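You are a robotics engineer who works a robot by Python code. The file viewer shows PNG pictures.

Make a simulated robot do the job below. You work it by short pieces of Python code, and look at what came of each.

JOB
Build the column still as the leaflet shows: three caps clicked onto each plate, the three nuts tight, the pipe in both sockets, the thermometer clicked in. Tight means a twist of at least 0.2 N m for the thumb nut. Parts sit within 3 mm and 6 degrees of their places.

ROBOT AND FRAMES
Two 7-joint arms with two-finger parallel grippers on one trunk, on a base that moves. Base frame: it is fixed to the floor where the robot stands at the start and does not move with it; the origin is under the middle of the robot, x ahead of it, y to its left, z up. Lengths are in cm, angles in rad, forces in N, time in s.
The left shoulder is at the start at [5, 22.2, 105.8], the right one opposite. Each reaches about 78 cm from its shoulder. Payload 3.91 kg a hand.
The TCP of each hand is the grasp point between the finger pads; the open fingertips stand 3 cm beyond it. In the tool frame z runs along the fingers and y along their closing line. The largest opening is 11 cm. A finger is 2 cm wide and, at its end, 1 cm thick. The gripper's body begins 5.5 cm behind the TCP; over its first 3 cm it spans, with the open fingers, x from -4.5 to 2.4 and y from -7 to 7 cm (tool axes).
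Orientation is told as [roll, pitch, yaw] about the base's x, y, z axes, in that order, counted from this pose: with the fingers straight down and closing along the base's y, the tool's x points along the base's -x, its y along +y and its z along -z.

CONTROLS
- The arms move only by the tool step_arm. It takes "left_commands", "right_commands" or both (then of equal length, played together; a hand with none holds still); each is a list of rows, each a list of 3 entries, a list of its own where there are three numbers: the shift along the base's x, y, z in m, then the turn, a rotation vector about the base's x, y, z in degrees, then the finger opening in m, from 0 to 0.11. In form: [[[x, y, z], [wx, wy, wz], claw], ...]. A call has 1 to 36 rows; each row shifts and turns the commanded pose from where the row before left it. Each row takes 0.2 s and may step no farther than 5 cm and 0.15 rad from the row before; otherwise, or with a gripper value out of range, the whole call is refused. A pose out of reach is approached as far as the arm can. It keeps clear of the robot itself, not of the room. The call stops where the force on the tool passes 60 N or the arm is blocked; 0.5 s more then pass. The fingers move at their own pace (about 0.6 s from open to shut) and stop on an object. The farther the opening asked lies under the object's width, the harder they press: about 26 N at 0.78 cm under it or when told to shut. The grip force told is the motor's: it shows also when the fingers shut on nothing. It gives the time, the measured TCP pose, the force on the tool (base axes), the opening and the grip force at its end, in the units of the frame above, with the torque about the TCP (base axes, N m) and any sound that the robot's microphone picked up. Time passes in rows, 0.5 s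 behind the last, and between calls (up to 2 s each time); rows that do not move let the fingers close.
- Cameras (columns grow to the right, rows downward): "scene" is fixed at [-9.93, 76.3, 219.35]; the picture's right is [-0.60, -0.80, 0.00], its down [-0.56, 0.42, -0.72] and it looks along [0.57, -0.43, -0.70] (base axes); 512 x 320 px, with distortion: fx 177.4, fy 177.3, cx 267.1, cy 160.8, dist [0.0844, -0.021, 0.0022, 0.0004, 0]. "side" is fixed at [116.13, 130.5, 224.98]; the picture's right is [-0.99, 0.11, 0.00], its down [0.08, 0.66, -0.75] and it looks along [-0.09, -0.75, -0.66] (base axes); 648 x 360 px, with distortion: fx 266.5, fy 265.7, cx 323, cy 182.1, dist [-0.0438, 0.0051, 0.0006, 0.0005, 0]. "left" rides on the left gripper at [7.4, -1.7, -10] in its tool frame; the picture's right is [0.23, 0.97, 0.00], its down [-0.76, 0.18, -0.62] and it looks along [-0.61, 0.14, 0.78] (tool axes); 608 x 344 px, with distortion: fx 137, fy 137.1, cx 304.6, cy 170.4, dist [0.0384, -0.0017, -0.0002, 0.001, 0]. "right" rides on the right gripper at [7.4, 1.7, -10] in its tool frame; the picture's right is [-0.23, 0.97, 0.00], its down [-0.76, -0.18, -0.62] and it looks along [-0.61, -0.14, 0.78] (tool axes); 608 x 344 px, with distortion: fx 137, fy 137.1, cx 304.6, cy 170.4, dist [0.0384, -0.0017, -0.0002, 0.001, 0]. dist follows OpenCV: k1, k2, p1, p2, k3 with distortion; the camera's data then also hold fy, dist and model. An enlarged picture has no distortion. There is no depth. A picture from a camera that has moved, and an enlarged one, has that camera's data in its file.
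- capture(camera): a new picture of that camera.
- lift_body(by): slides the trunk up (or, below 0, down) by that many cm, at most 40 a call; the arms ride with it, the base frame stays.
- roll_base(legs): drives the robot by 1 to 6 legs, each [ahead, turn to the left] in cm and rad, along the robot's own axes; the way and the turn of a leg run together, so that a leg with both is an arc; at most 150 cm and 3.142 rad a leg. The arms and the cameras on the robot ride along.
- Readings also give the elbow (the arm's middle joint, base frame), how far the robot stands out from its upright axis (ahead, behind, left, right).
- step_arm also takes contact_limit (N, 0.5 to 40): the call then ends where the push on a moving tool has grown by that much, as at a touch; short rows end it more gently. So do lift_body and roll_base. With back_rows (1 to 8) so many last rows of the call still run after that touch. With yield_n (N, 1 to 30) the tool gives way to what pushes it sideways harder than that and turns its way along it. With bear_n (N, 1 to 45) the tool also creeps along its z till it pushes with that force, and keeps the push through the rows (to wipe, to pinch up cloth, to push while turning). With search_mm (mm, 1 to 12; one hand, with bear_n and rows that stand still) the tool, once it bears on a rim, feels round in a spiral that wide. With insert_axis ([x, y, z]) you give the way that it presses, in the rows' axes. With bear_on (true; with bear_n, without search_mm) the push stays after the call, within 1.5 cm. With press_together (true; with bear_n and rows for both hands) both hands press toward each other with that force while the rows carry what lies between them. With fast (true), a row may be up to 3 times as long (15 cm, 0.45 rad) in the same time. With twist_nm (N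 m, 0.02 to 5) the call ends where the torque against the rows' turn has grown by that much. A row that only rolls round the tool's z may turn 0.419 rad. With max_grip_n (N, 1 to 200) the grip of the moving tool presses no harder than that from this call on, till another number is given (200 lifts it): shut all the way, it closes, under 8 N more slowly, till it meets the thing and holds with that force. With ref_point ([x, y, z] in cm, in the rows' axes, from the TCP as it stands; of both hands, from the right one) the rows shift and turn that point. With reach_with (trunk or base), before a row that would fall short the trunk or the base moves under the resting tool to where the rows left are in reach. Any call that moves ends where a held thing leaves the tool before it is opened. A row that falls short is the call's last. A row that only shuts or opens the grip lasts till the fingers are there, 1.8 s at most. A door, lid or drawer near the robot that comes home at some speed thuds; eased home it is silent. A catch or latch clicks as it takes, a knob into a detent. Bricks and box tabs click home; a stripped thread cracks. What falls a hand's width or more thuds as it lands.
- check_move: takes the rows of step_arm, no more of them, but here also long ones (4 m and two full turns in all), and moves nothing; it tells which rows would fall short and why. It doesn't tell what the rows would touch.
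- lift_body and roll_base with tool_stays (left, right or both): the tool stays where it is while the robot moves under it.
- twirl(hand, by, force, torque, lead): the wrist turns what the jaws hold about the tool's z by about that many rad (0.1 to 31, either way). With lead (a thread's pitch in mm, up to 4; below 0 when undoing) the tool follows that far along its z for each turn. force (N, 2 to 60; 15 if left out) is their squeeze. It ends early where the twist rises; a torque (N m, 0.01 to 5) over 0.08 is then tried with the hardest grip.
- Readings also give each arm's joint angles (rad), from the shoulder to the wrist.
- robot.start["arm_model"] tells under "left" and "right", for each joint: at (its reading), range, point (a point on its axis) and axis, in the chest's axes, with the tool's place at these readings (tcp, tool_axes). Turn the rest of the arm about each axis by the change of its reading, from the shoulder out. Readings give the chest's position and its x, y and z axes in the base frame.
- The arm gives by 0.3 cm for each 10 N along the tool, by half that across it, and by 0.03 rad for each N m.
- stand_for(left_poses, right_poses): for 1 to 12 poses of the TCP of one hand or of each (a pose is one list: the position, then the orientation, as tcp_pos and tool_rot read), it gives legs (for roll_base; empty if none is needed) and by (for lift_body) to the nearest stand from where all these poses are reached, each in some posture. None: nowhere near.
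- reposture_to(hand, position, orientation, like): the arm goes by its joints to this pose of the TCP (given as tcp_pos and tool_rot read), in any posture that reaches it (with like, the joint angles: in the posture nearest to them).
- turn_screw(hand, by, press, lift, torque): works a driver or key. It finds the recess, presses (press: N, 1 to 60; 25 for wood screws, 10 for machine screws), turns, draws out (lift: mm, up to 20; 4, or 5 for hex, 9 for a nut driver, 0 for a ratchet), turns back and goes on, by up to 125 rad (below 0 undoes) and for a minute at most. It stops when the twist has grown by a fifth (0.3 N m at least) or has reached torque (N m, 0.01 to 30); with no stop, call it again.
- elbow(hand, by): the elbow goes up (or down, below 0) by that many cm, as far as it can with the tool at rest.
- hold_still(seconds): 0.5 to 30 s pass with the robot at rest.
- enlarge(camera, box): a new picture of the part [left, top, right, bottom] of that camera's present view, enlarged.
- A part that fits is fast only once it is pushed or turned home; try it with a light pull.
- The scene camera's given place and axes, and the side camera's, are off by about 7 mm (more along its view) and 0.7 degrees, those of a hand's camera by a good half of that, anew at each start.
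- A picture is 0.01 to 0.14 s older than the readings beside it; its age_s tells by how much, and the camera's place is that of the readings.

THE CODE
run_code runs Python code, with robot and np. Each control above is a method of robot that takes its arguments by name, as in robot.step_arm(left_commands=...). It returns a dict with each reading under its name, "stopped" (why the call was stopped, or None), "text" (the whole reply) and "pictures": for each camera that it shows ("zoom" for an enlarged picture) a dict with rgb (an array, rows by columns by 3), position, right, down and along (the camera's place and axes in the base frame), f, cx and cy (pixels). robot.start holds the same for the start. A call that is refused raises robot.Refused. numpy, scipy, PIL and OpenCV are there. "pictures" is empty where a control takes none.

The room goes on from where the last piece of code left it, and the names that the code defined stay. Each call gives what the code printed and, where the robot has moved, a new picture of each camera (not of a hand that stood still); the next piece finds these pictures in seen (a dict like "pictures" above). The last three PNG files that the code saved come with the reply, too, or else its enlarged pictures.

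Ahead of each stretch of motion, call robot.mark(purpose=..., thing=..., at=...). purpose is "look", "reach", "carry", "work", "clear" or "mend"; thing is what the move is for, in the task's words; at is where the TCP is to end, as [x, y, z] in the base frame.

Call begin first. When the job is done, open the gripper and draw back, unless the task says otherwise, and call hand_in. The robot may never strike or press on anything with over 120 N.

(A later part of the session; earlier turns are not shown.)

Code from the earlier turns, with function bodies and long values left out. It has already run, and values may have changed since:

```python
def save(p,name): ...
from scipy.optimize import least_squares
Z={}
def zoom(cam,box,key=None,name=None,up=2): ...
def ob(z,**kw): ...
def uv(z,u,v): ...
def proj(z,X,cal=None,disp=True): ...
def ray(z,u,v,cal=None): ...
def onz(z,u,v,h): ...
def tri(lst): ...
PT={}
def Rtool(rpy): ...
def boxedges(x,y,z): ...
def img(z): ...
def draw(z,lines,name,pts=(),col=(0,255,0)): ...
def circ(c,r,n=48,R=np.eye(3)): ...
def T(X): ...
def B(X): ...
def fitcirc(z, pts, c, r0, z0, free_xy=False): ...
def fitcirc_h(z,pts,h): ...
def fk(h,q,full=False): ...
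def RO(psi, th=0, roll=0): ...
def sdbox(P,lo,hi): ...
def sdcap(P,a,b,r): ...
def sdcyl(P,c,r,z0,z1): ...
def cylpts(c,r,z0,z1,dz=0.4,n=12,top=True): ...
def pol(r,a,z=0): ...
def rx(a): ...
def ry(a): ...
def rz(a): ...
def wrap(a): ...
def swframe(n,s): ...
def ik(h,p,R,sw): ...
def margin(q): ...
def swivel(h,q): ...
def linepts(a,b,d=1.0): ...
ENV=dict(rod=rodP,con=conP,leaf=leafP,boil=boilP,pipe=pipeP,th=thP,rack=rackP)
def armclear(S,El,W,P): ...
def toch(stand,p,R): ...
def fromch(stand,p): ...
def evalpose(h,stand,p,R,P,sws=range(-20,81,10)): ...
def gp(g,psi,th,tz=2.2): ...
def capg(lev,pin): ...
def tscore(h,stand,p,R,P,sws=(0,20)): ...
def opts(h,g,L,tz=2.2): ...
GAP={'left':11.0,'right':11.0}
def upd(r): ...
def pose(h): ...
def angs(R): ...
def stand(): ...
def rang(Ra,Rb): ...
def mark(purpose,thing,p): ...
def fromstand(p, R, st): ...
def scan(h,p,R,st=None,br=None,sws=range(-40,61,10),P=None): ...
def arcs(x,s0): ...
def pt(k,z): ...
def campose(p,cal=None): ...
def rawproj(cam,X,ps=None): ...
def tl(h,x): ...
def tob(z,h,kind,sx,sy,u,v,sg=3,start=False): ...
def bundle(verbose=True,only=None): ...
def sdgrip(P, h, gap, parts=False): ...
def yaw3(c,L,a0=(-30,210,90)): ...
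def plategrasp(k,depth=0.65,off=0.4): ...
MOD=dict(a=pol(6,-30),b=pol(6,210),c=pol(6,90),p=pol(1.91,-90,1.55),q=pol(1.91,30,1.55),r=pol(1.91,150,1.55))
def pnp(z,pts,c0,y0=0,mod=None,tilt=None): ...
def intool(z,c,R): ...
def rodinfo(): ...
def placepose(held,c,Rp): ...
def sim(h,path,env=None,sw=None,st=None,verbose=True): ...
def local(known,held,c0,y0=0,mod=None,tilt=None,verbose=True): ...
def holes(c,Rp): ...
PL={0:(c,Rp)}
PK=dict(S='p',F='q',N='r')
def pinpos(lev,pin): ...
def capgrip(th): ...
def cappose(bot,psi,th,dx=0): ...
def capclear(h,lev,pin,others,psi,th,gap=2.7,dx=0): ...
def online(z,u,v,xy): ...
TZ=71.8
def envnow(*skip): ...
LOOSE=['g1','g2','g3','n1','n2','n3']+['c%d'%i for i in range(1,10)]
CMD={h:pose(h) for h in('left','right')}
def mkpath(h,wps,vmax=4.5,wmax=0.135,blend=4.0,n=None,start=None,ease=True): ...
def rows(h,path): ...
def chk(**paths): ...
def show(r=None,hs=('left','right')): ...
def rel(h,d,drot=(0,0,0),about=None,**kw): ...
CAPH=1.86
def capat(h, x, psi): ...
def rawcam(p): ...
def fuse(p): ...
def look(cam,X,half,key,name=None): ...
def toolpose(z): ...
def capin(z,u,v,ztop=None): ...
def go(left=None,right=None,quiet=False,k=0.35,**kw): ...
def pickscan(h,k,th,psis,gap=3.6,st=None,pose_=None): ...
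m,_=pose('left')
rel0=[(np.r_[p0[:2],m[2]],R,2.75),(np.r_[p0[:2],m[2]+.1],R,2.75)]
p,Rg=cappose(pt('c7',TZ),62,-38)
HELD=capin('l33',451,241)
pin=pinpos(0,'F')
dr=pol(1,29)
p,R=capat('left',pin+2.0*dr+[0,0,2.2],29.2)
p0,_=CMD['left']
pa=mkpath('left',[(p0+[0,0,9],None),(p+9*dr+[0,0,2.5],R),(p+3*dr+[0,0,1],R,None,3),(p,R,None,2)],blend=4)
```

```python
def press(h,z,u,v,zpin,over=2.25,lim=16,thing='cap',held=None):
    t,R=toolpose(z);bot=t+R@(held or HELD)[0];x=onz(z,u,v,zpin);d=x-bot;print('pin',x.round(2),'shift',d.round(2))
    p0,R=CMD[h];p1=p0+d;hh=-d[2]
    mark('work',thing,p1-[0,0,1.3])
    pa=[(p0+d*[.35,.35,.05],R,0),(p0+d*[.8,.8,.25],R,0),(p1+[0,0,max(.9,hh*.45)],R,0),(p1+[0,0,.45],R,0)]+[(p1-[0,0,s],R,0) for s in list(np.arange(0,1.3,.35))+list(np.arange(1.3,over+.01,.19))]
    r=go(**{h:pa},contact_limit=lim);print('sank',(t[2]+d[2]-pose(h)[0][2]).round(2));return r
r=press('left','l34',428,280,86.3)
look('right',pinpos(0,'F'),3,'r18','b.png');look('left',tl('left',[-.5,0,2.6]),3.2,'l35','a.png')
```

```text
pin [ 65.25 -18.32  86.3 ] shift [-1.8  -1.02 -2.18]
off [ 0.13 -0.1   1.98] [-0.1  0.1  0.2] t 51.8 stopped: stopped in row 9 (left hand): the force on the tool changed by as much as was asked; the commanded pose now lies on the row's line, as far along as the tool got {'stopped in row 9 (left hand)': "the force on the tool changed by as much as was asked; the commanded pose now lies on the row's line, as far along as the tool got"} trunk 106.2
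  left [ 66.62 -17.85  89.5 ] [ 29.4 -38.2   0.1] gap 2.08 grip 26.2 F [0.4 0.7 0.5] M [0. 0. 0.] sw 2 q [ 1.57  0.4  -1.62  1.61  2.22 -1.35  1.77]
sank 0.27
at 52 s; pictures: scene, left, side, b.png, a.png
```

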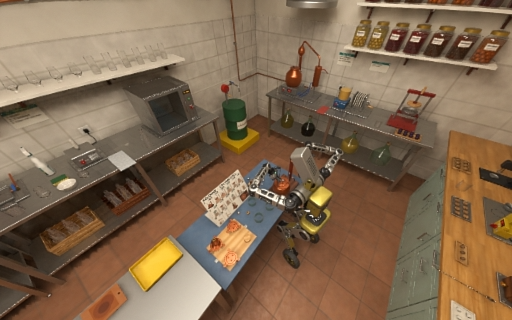

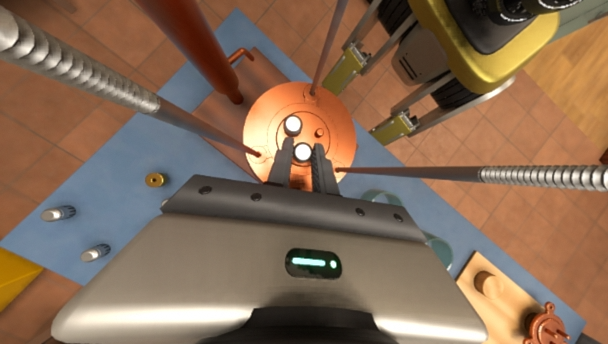

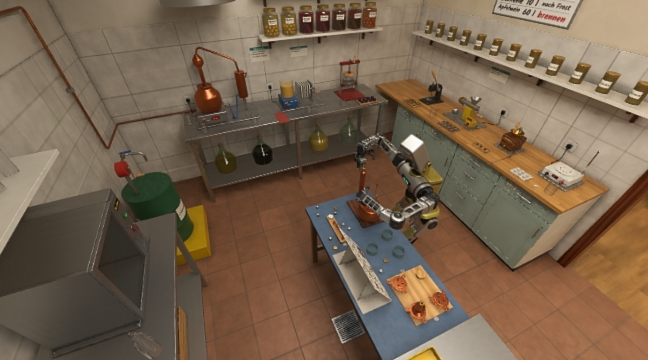

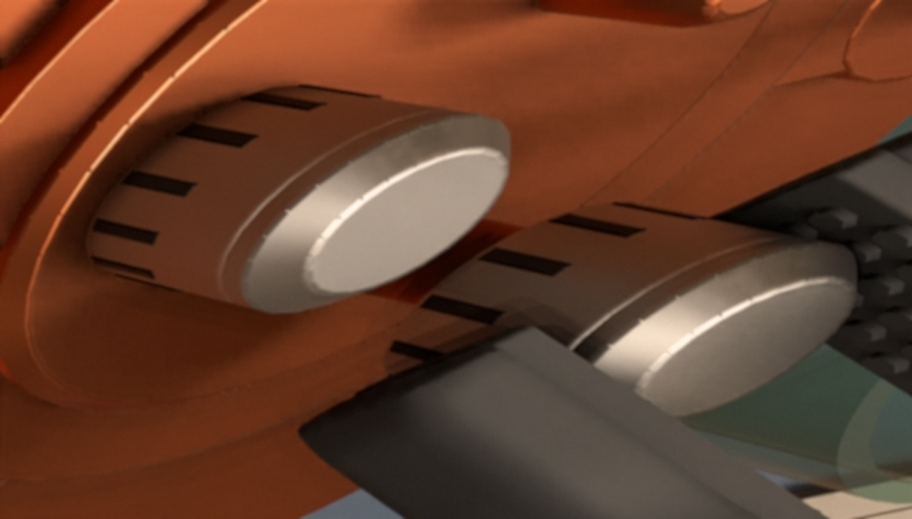

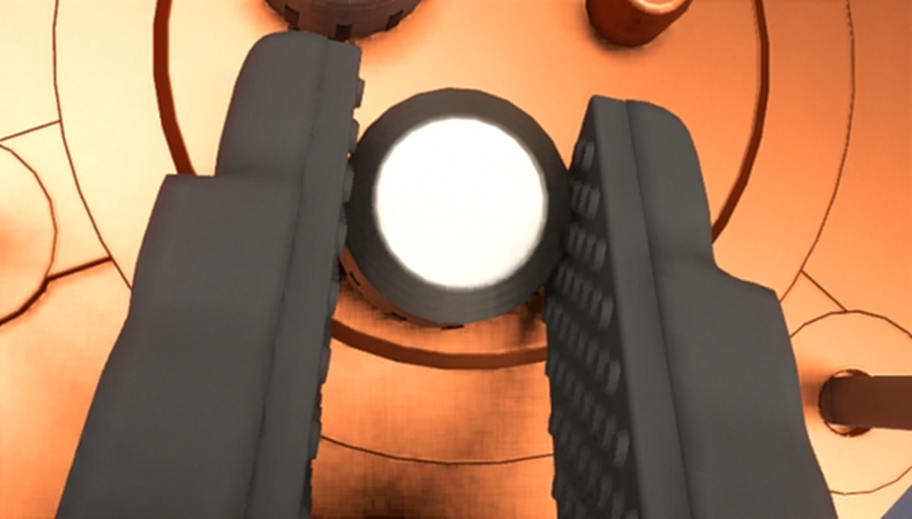

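```python
look('left',PL[0][0]+[0,0,1],5.5,'l36','a.png');Z['l36']['up']=2;img('l36').save('a.png')
t,R=toolpose('l35');print('pred top',proj('l35',t+R@(HELD[0]+HELD[1]@[0,0,CAPH])),'bottom',t+R@HELD[0])
print({k:proj('l36',PL[0][0]+PL[0][1]@MOD[k]).round() for k in MOD})
print('right: top',online('r18',744,347,pinpos(0,'F')),'first cap',online('r18',407,221,pinpos(0,'S')),'tri',tri([('r18',744,347),('l35',460,203)]))
```

```text
pred top [460.699 203.114] bottom [ 65.494 -18.472  86.149]
{'a': array([156., 479.]), 'b': array([ 679., -116.]), 'c': array([930., 623.]), 'p': array([494., 195.]), 'q': array([588., 460.]), 'r': array([762., 255.])}
right: top [ 65.564 -18.468  88.36 ] first cap [ 63.671 -21.208  87.077] tri [ 65.561 -18.483  88.367]
at 52 s; pictures: a.png
```

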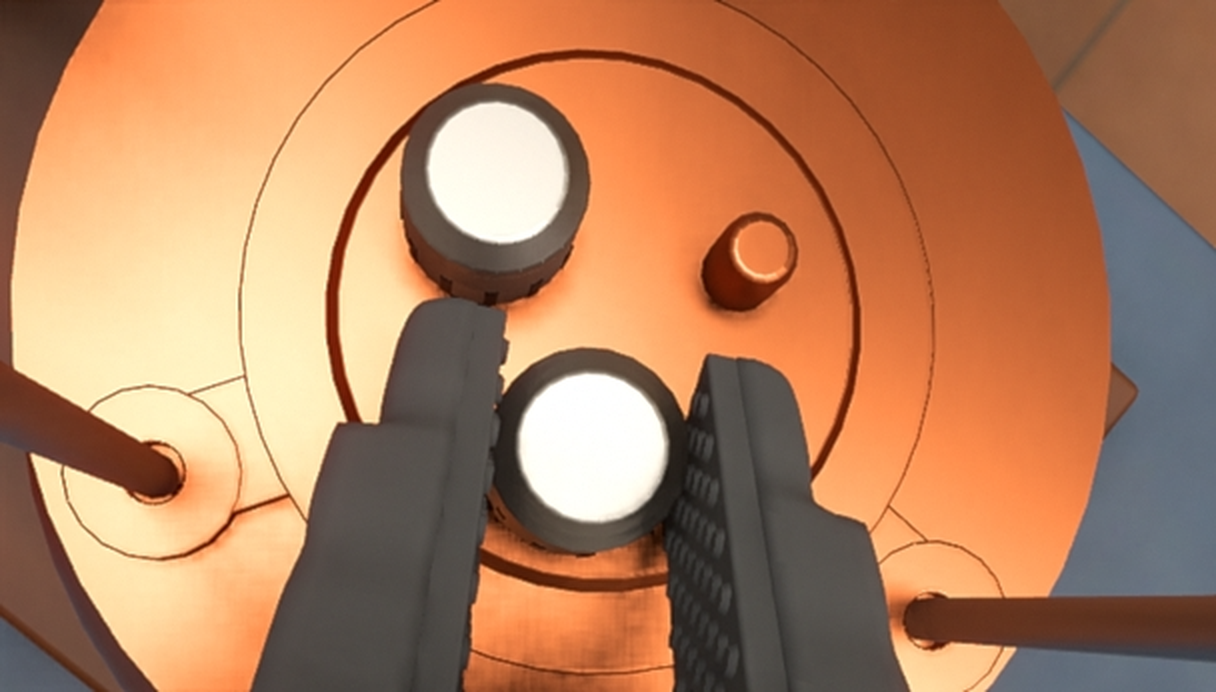

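```python
p0,R=CMD['left'];p1=p0+[-.18,.07,0.0]
mark('work','cap',p1-[0,0,1.2])
go(left=[(p1,R,0)])
def seat(h,n=14,mm=3,rows_=3):
    p,R=CMD[h];r=go(**{h:[(p,R,GAP[h])]*rows_},bear_n=n,search_mm=mm,insert_axis=[0,0,-1]);return r
r=seat('left')
look('right',pinpos(0,'F'),3,'r19','b.png')
```

```text
off [-0.09 -0.07 -0.02] [-0.   0.  -0.2] t 52.3 stopped: None  trunk 106.2
  left [ 66.35 -17.85  89.48] [ 29.2 -38.2   0.1] gap 2.08 grip 26.2 F [-0.5 -0.4 -0.9] M [ 0.    0.   -0.04] sw 2 q [ 1.57  0.4  -1.62  1.61  2.22 -1.34  1.78]
off [-0.08  0.08 -1.2 ] [-0.2  0.1 -0. ] t 54.6 stopped: stopped in row 3 (left hand): it sank and bears again, or is held from two sides; the commanded pose is now the measured one {'left_mean force': [-0.33, 1.01, 3.37], 'right_mean force': [-0.02, 0.15, 0.03], 'the left tool went since the first touch': [-0.02, 0.05, 0.02], 'heard': 'snap', 'stopped in row 3 (left hand)': 'it sank and bears again, or is held from two sides; the commanded pose is now the measured one'} trunk 106.2
  left [ 66.33 -17.73  88.29] [ 29.2 -38.4  -0.1] gap 2.08 grip 26.5 F [0.  2.  1.5] M [ 0.04  0.03 -0.02] sw 2 q [ 1.54  0.41 -1.63  1.61  2.2  -1.33  1.76]
at 55 s; pictures: scene, left, side, b.png
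```

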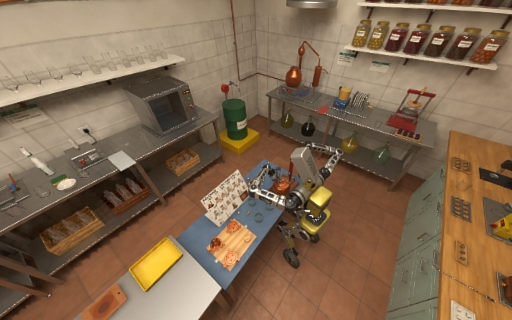

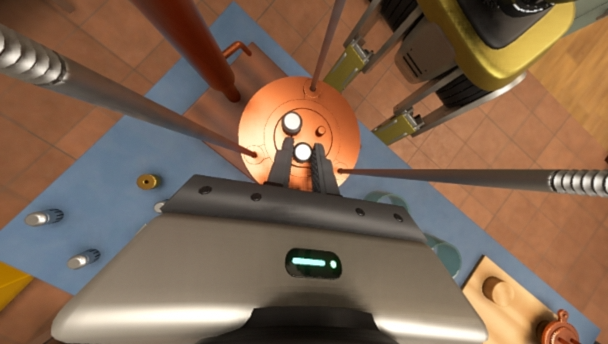

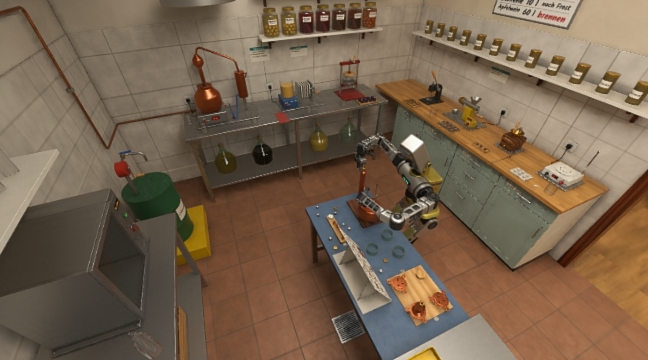

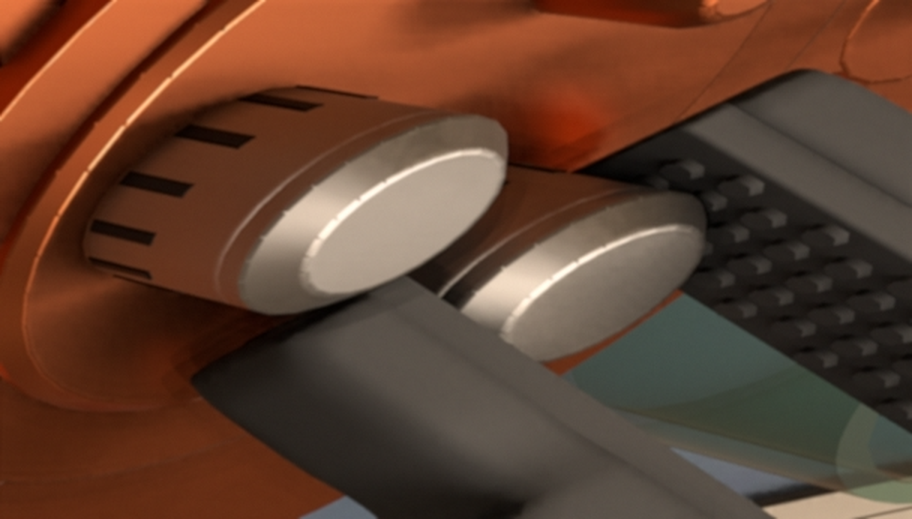

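```python
def capgrip(th):
    t=np.radians(abs(th));return max(0.8*np.cos(t)+np.sin(t)+0.42,1.25)
def release(h,gap=2.75,up=0.0):
    p,R=CMD[h];return [(p+[0,0,up],R,gap),(p+[0,0,up],R,gap)]
p0,R=CMD['left'];rl=release('left');mark('clear','cap',p0+9*dr+[0,0,4])
p,Rg=cappose(pt('c8',TZ),-15,38)
pa=rl+mkpath('left',[(p0+[0,0,2.6],R,2.8,1.5),(p0+9*dr+[0,0,4],R,3.3,3),(np.array([75,6,91]),RO(10,0),3.6),(p+[-1,-1,9],Rg,3.6),(p+[0,0,4],Rg),(p,Rg,3.6,2)],blend=3,start=rl[-1])
sim('left',pa,envnow('c8'))
if chk(left=pa):
    mark('reach','cap',p);r=go(left=pa)
    look('left',pt('c8',72.8),3,'l37','a.png');print(proj('l37',PT['c8']));look('right',PL[0][0]+[0,0,1.5],3.5,'r20','b.png')
```

```text
left rows 24 unreachable 0; joint margin 0.19 [ 2.15  1.77 -2.37  2.05  1.16 -0.78  0.33] sw 2; arm clear 8.3 rod ; hand clear 0.9 boil
every row is in reach
off [ 0.11  0.01 -0.25] [-0.2 -0.1  0.2] t 59.9 stopped: None  trunk 105.8
  left [78.99 25.65 74.95] [-14.7  38.2  -0.2] gap 3.57 grip 0.2 F [0.5 0.3 1. ] M [ 0.02 -0.02 -0.01] sw 21 q [ 1.4   1.58 -1.96  1.9   0.98 -0.42  0.57]
[422.421 296.182]
at 60 s; pictures: scene, left, side, a.png, b.png
```

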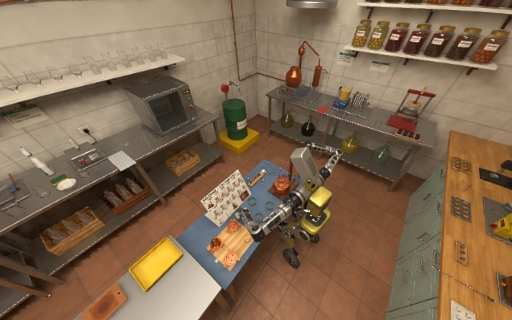

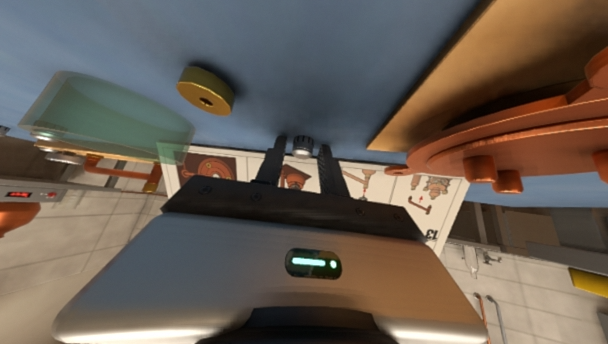

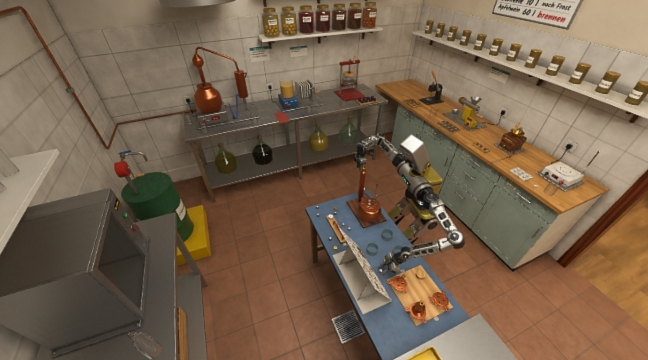

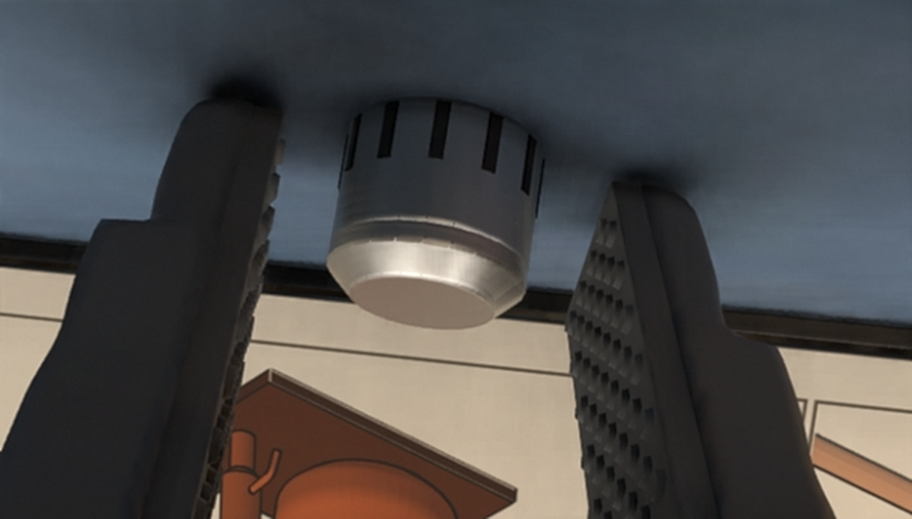

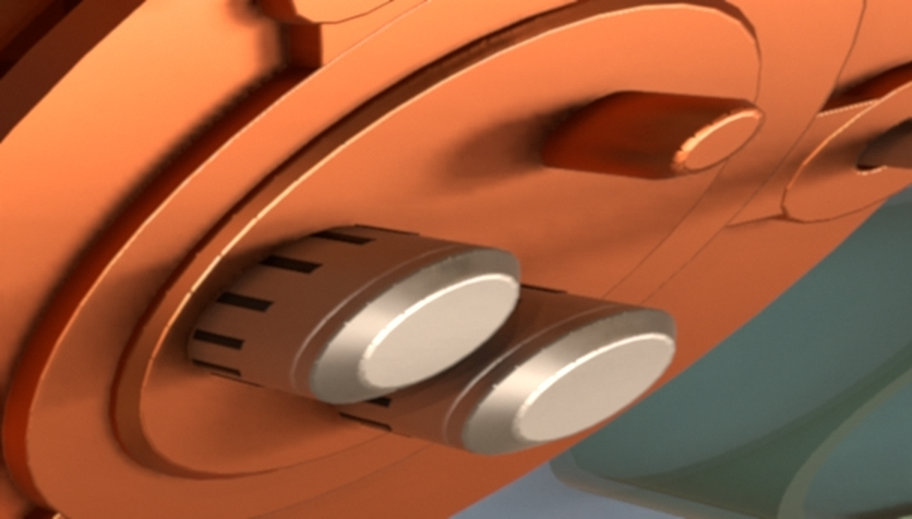

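```python
print(online('l37',422,302,PT['c8']),PT['c8'])
p0,R=CMD['left']
r=go(left=[(p0+[0,0,.12],R,3.2),(p0+[0,0,.12],R,0.0)])
look('left',tl('left',[0,0,2.3]),3,'l38','a.png');print(proj('l38',PT['c8']))
# the cap is centred along the closing line; along the pads it stays where it stood
def capheld(z,k):
    t,R=toolpose(z);x=(PT[k]-[0,0,CAPH]-t)@R;x[1]=0.01;return x,R.T
HELD=capheld('l38','c8');print(HELD[0]);LOOSE.remove('c8')
pin=pinpos(0,'N');dr=pol(1,149)
p,R=capat('left',pin+[0,0,1.0],-31)
p0,_=CMD['left']
pa=mkpath('left',[(p0+[-1,0,9],None),(np.r_[p[:2]+[3,15],106],R),(np.r_[p[:2]+[0,3],105.5],R),(np.r_[p[:2],97],R,None,3.5),(p,R,None,2)],blend=4)
sim('left',pa,envnow())
print(min(min(np.linalg.norm(P-(q+Q@HELD[0]),axis=1).min() for P in(ENV['rod'],ENV['boil'])) for q,Q,g in pa))
ok=chk(left=pa)
```

```text
[80.19  25.293 73.759] [80.189 25.288 73.693]
off [ 0.16  0.11 -0.16] [-0.2  0.2  0.1] t 60.5 stopped: None  trunk 105.7
  left [79.08 25.75 75.07] [-14.7  37.9  -0.3] gap 2.1 grip 26.6 F [ 0.4  0.3 -0.4] M [-0.01 -0.01 -0.01] sw 20 q [ 1.4   1.58 -1.96  1.9   0.99 -0.43  0.56]
[425.909 250.118]
[1.019 0.01  3.285]
left rows 22 unreachable 0; joint margin -0.06 [-0.07  2.04  0.53  2.57  1.64 -0.96  0.98] sw 20; arm clear 8.5 rod ; hand clear 1.3 rod
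2.2079830997683976
left hand would fall short: row 8, 9, 10, 11, 12, 13, 14, 15, 16, 17, 18, 20 (row 8: joint 4 at its end (1 is at the shoulder); short by 1.6 cm and 0.017 rad; another posture of the arm reaches the last pose; with reach_with the robot looks for a place from which the rows are in reach)
at 61 s; pictures: scene, left, side, a.png
```

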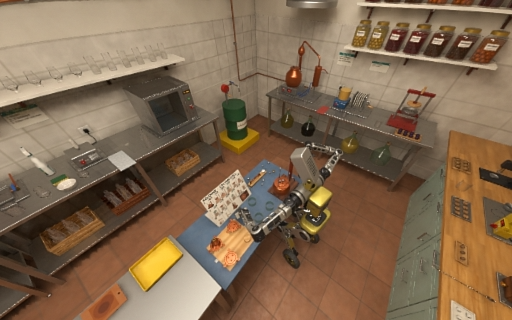

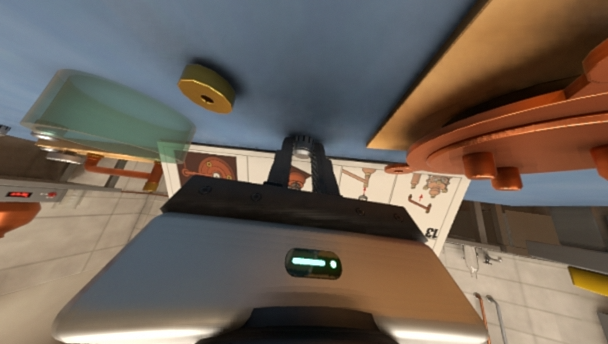

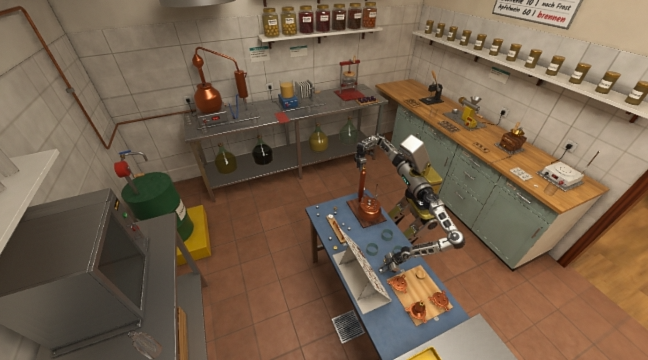

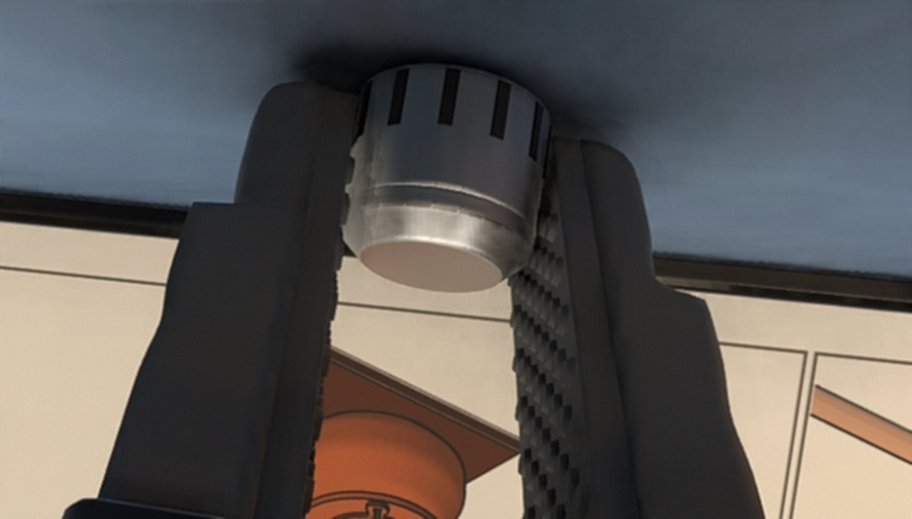

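```python
p0,R=CMD['left'];mark('reach','cap',p0+[0,0,.35])
r=go(left=[(p0,R,2.7),(p0+[0,0,.35],R,2.7),(p0+[0,0,.35],R,0.0)])
look('left',tl('left',[0,0,2.3]),3,'l38','a.png');print(proj('l38',PT['c8']))
```

```text
off [-0.01  0.01 -0.06] [-0.1  0.2  0. ] t 61.7 stopped: None  trunk 105.8
  left [78.97 25.69 75.47] [-14.7  37.9  -0.3] gap 2.1 grip 26.3 F [ 0.2  0.1 -0.3] M [-0.02 -0.04 -0.04] sw 20 q [ 1.41  1.59 -1.95  1.91  1.   -0.44  0.55]
[431.848 224.873]
at 62 s; pictures: scene, left, side, a.png
```

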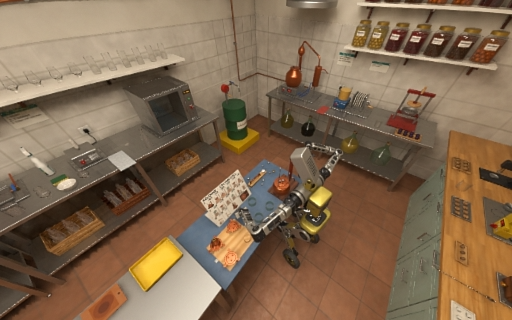

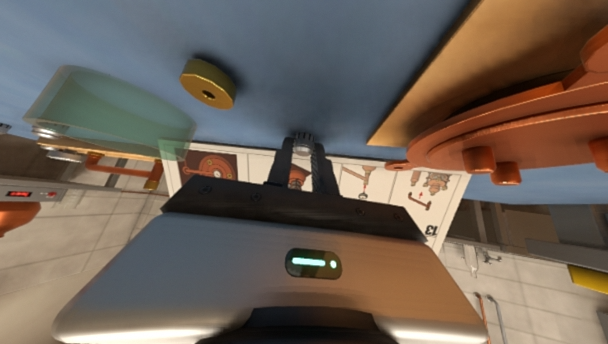

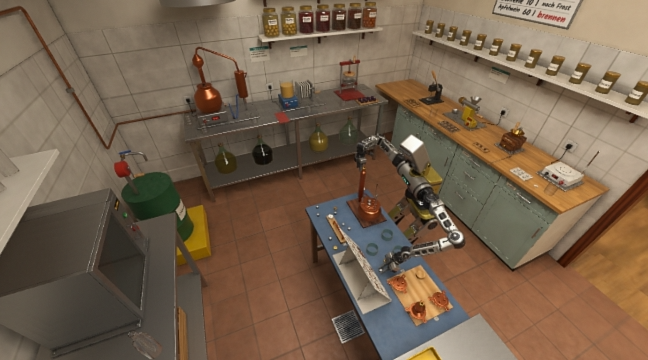

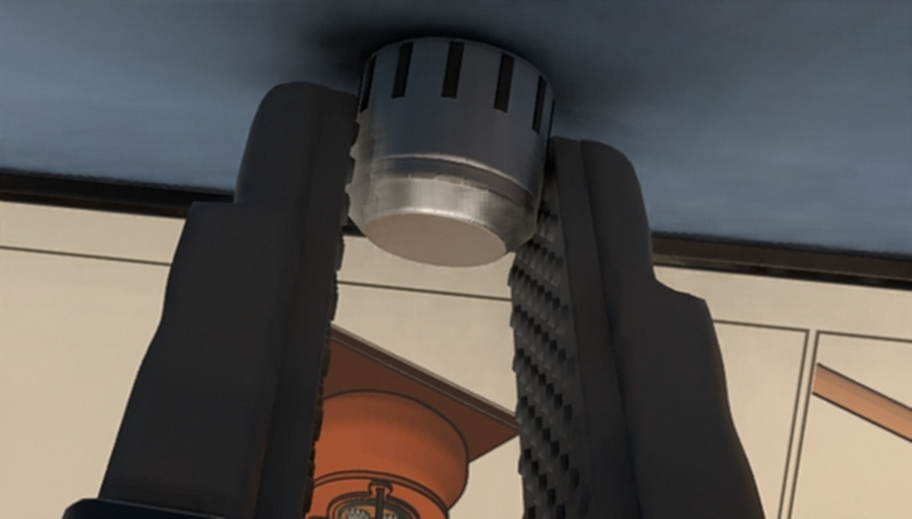

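```python
def capheld(z,u,v,k):
    t,R=toolpose(z);x=(online(z,u,v,PT[k])-[0,0,CAPH]-t)@R;return x,R.T
HELD=capheld('l38',436,240,'c8');print(HELD[0])
p,R=capat('left',pin+[0,0,1.0],-31)
p0,_=CMD['left']
pa=mkpath('left',[(p0+[-.5,0,9],None),(np.array([77,4,100]),R),(np.r_[p[:2]+[6,6],105.5],R),(np.r_[p[:2],104.5],R),(np.r_[p[:2],97],R,None,3.5),(p,R,None,2)],blend=3)
sim('left',pa,envnow())
print(min(min(np.linalg.norm(P-(q+Q@HELD[0]),axis=1).min() for P in(ENV['rod'],ENV['boil'])) for q,Q,g in pa))
if chk(left=pa):
    mark('carry','cap',p-[0,0,2.2]);r=go(left=pa)
    look('left',pin+[0,0,1],3,'l39','a.png');look('right',pin+[0,0,1],2.5,'r21','b.png')
    t,Rt=toolpose('l39');top=t+Rt@(HELD[0]+HELD[1]@[0,0,CAPH])
    for z in('l39','r21'): print(z,'pin',proj(z,pin).round(),'top',proj(z,top).round())
```

```text
[1.068 0.007 3.452]
left rows 22 unreachable 0; joint margin 0.10 [ 1.89  0.21 -1.78  2.41  1.02 -1.42  1.92] sw 20; arm clear 8.6 rod ; hand clear 1.3 rod
2.9191659292035914
every row is in reach
off [ 0.01 -0.09 -0.05] [ 0.1 -0.4 -0.2] t 66.5 stopped: None  trunk 106.2
  left [ 60.99 -17.74  90.63] [-31.4  38.2   0.1] gap 2.1 grip 25.5 F [ 0.9  0.1 -0.1] M [-0.    0.02  0.04] sw 21 q [ 1.91  0.19 -1.81  2.41  1.01 -1.41  1.94]
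l39 pin [428. 137.] top [391. 376.]
r21 pin [609. 257.] top [1011.  304.]
at 67 s; pictures: scene, left, side, a.png, b.png
```

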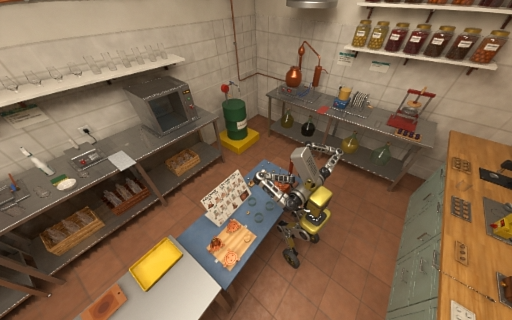

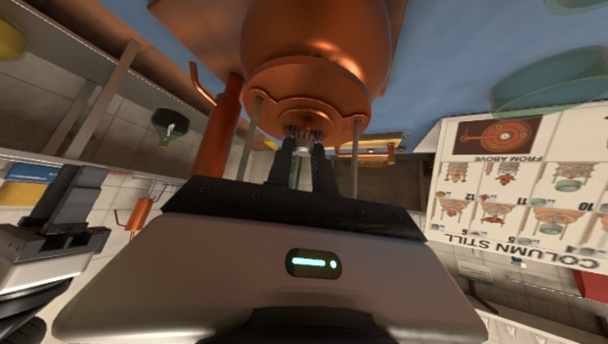

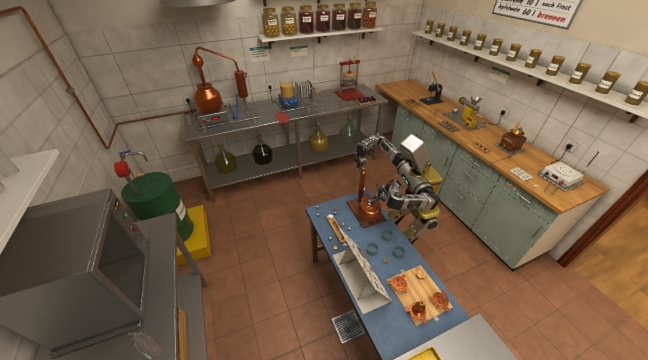

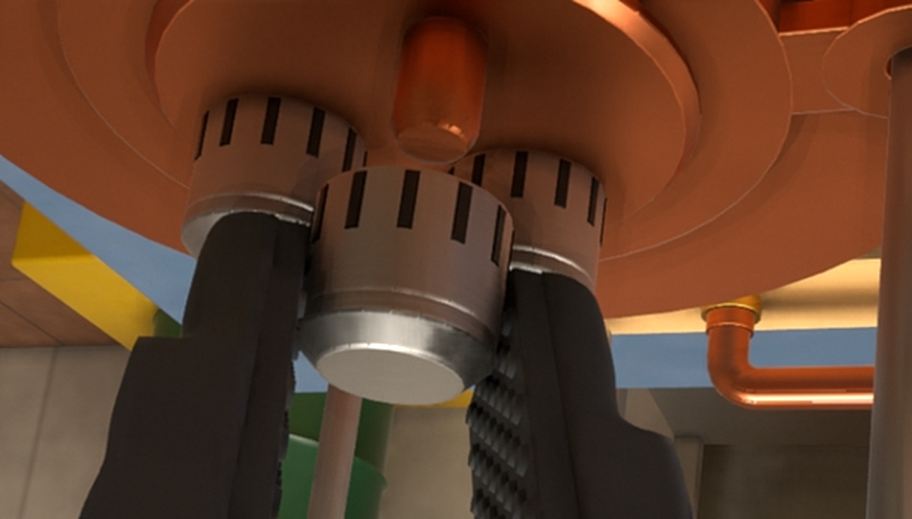

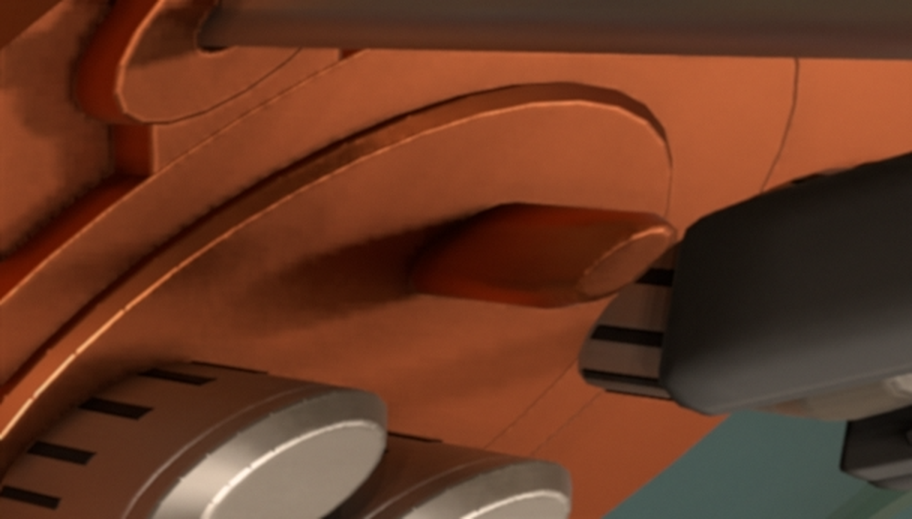

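```python
def fitrims(items,c0,sigma=None):
    """items: (zoom, radius, dz, pts) circles on one vertical axis; returns the centre at dz=0"""
    t=np.linspace(0,2*np.pi,721)
    def res(x):
        r=[]
        for z,rad,dz,pts in items:
            if rad==0: r+=list(proj(z,x+[0,0,dz])-np.array(pts[0]));continue
            Q=proj(z,x+np.c_[rad*np.cos(t),rad*np.sin(t),0*t+dz]);c=Q.mean(0)
            for q in pts:
                i=np.argmin(((Q[:-1]-q)**2).sum(1));tg=Q[i+1]-Q[i];n=np.array([tg[1],-tg[0]])/np.linalg.norm(tg);r.append((np.array(q)-Q[i])@n)
        if sigma is not None: r+=list((x-c0)/sigma)
        return np.array(r)
    s=least_squares(res,np.array(c0,float),diff_step=1e-5);print('fit',s.x.round(3),'res',np.abs(s.fun).max().round(1));return s.x
x=tri([('l39',435,140),('r21',626,262)]);print('pin',x,pin)
b=fitrims([('r21',1.11,0,[(580,365),(598,320),(637,281),(590,383)]),('l39',1.11,0,[(410,167),(350,172),(470,181),(322,190),(508,211)]),('l39',0,CAPH,[(391,376)])],top-[0,0,CAPH]);print(top-[0,0,CAPH])
def approach(h,d,clear=0.35,thing='cap'):
    p0,R=CMD[h];d=np.array(d)+[0,0,clear];mark('work',thing,p0+d-[0,0,1.2+clear]);print('shift',d.round(2))
    n=max(2,int(np.ceil(np.linalg.norm(d)/1.0))+1);w=np.linspace(0,1,n+1)[1:]
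    return go(**{h:[(p0+d*[min(1,a*1.5),min(1,a*1.5),a**1.3],R,GAP[h]) for a in w]})
if np.linalg.norm((x-b)[:2])<0.5:
    approach('left',x-b);r=seat('left')
    look('right',pin,3,'r22','b.png')
```

```text
pin [ 62.113 -18.231  86.354] [ 62.065 -18.317  86.296]
fit [ 62.135 -18.346  87.277] res 5.4
[ 62.115 -18.371  87.254]
shift [-0.02  0.12 -0.57]
off [ 0.02 -0.05  0.07] [ 0.1 -0.2 -0.1] t 67.4 stopped: None  trunk 106.2
  left [ 60.98 -17.62  90.16] [-31.4  38.2   0.1] gap 2.1 grip 25.6 F [ 1.1 -0.3 -1.2] M [-0.03  0.02  0.03] sw 21 q [ 1.9   0.19 -1.83  2.41  0.99 -1.41  1.95]
off [ 0.04 -0.08 -1.53] [-0.2 -0.5 -0.1] t 70.0 stopped: stopped in row 3 (left hand): it sank and bears again, or is held from two sides; the commanded pose is now the measured one {'left_mean force': [-0.11, 0.54, 2.98], 'right_mean force': [-0.09, 0.0, 0.04], 'the left tool went since the first touch': [-0.05, -0.02, 0.02], 'heard': 'snap', 'stopped in row 3 (left hand)': 'it sank and bears again, or is held from two sides; the commanded pose is now the measured one'} trunk 106.2
  left [ 61.   -17.67  88.58] [-31.4  38.6   0.1] gap 2.1 grip 26.4 F [-0.1 -0.4  0.9] M [-0.01 -0.02  0.  ] sw 20 q [ 1.85  0.18 -1.87  2.42  0.91 -1.42  1.98]
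at 70 s; pictures: scene, left, side, b.png
```

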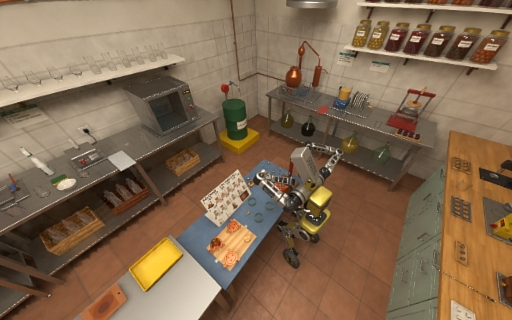

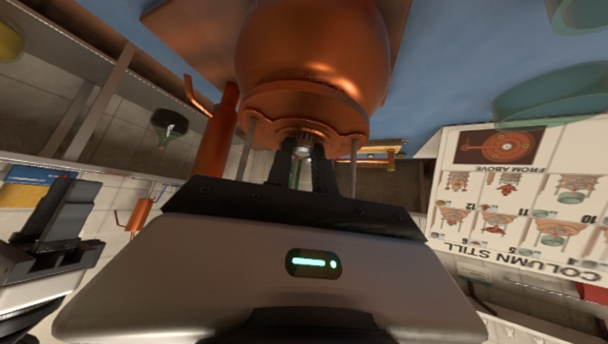

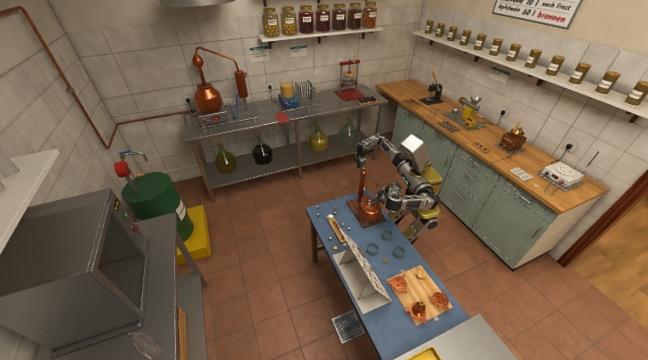

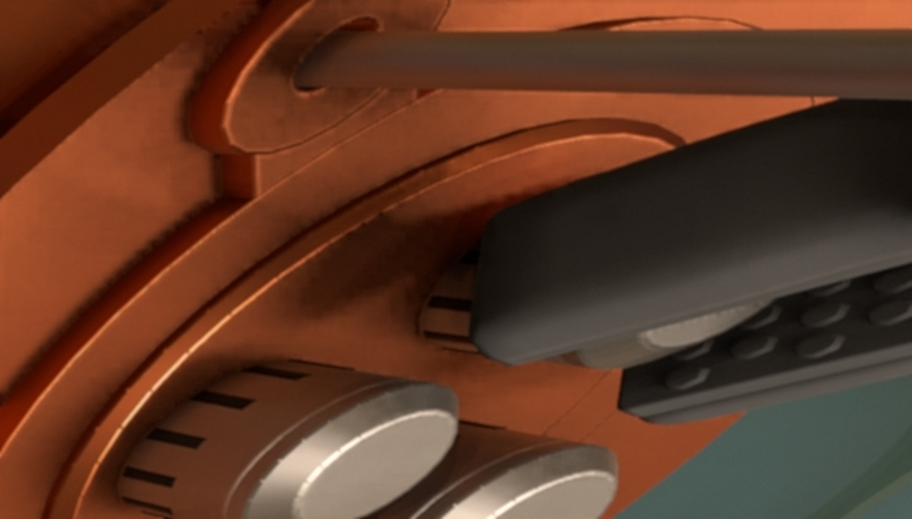

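```python
cR,yR=rodinfo();C0=np.array([cR[0],cR[1],0]);print(cR,yR,PT['g1'],PT['g2'],PT['g3'])
def glassgrasp(k,psi=-30.8): R=RO(psi);return pt(k,73.9)-0.45*R[:,0]+[0,0,3],R
p0,R=CMD['left'];rl=release('left');mark('clear','cap',p0+[0,0,16])
p,Rg=glassgrasp('g1');fw=pol(1,-30.8)
pa=rl+mkpath('left',[(p0+[0,0,3],R,2.8,1.5),(np.r_[p0[:2],99],R,2.9,3.5),(np.r_[p0[:2]+[1.5,0],105.5],RO(-31,27),3.5),(np.array([68,-4,104]),RO(-31,8),7),(p+3.5*fw+[0,0,12],Rg,9.7),(p+1.5*fw+[0,0,4],Rg),(p,Rg,9.7,2)],blend=3,start=rl[-1])
sim('left',pa,envnow('g1'))
if chk(left=pa):
    mark('reach','glass ring',p);r=go(left=pa)
    look('left',pt('g1',74.5),5,'l40','a.png');look('right',PL[0][0]+[0,0,1.5],4,'r23','b.png')
    draw('l40',[circ(pt('g1',75.85),4.0),circ(pt('g1',75.85),3.6),circ(pt('g1',71.83),4.0)],'a.png')
```

```text
[ 63.692 -19.277 100.1  ] -0.6839796690074302 [61.625  3.238 75.798] [77.379  9.575 75.796] [62.255 18.321 75.806]
left rows 21 unreachable 0; joint margin 0.09 [ 1.92  0.22 -1.76  2.42  1.05 -1.43  1.91] sw 20; arm clear 7.6 rod ; hand clear 1.2 boil
every row is in reach
off [-0.03  0.05  0.01] [-0.1 -0.2  0. ] t 74.9 stopped: None  trunk 105.9
  left [61.98  3.06 76.91] [-30.8   0.2   0.1] gap 9.71 grip 0.1 F [0.1 0.4 0.3] M [ 0.01 -0.04  0.  ] sw 7 q [ 1.47  0.99 -1.9   2.38  1.22 -1.33  1.06]
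at 75 s; pictures: scene, left, side, b.png, a.png
```

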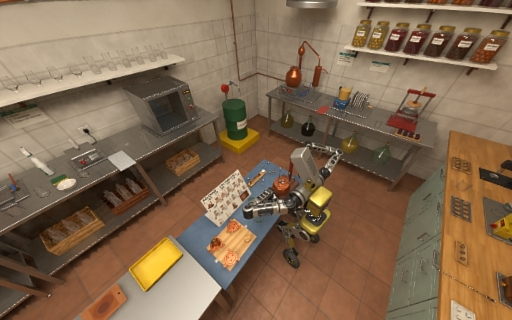

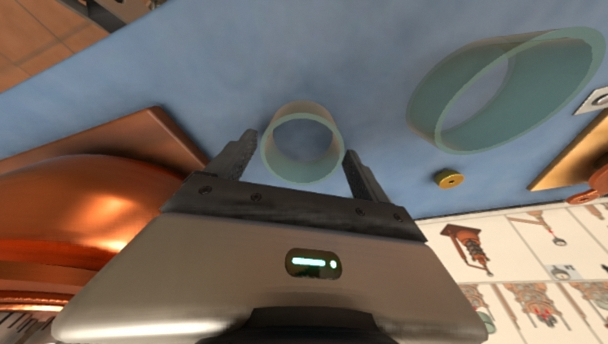

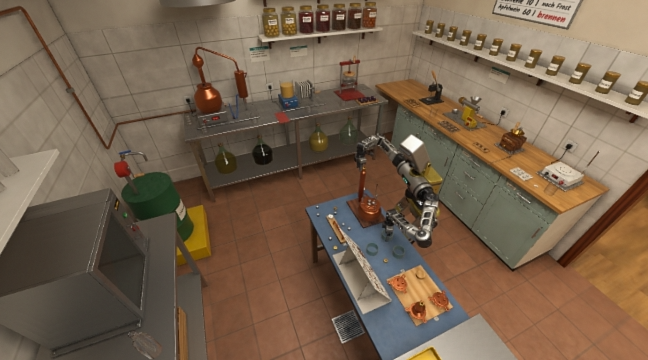

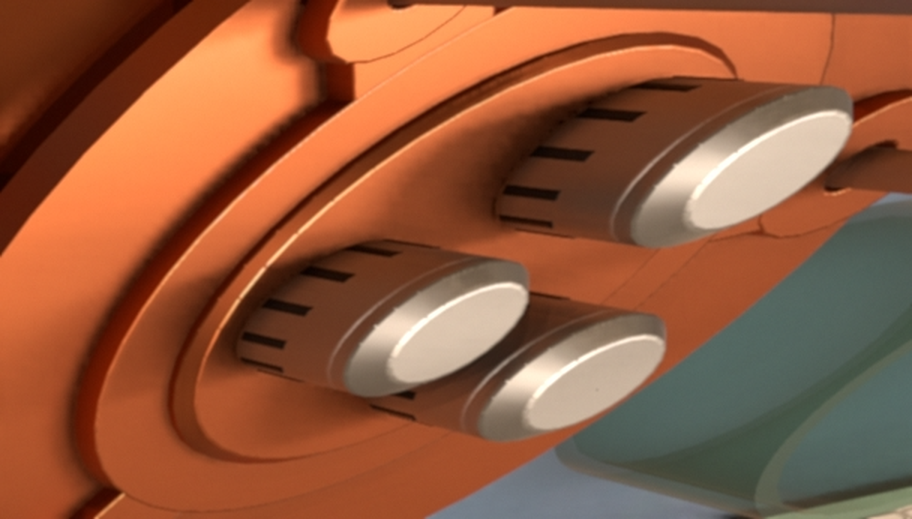

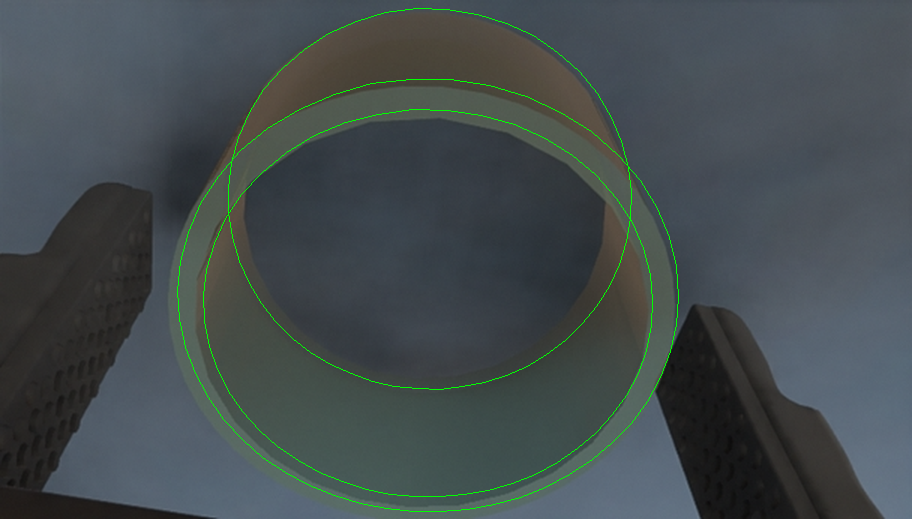

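```python
print(fitcirc_h('l40',[(425,86),(168,300),(676,305),(250,148),(600,150),(215,430)],76.0),fitcirc_h('l40',[(430,118),(196,310),(645,310),(430,506),(305,143),(567,164)],76.0))
for hh in(4.0,4.1,4.2): x=fitrims([('l40',4.0,hh,[(425,86),(168,300),(676,305),(215,430)]),('l40',3.6,hh,[(438,118),(197,275),(430,506),(305,143),(567,164)]),('l40',4.0,0,[(425,11),(300,52),(560,62)])],pt('g1',71.85))
p0,R=CMD['left']
r=go(left=[(p0,R,0.0)],max_grip_n=14)
look('left',tl('left',[.45,0,1.5]),5.5,'l41','a.png')
```

```text
(array([61.71 ,  3.119,  4.044]), np.float64(0.035)) (array([61.653,  3.101,  3.605]), np.float64(0.029))
fit [61.604  3.136 72.105] res 2.0
fit [61.61   3.133 71.997] res 1.0
fit [61.617  3.129 71.89 ] res 1.5
off [-0.03  0.04  0.03] [-0.  -0.1  0. ] t 76.1 stopped: None {'left_mean force': [0.17, 0.02, -0.06], 'right_mean force': [-0.18, -0.01, 0.21]} trunk 105.9
  left [61.98  3.06 76.93] [-30.8   0.2   0.1] gap 7.77 grip 12.9 F [ 0.5 -0.4  0.6] M [-0.   -0.01  0.02] sw 7 q [ 1.47  0.99 -1.9   2.38  1.22 -1.33  1.06]
at 76 s; pictures: scene, left, side, a.png
```

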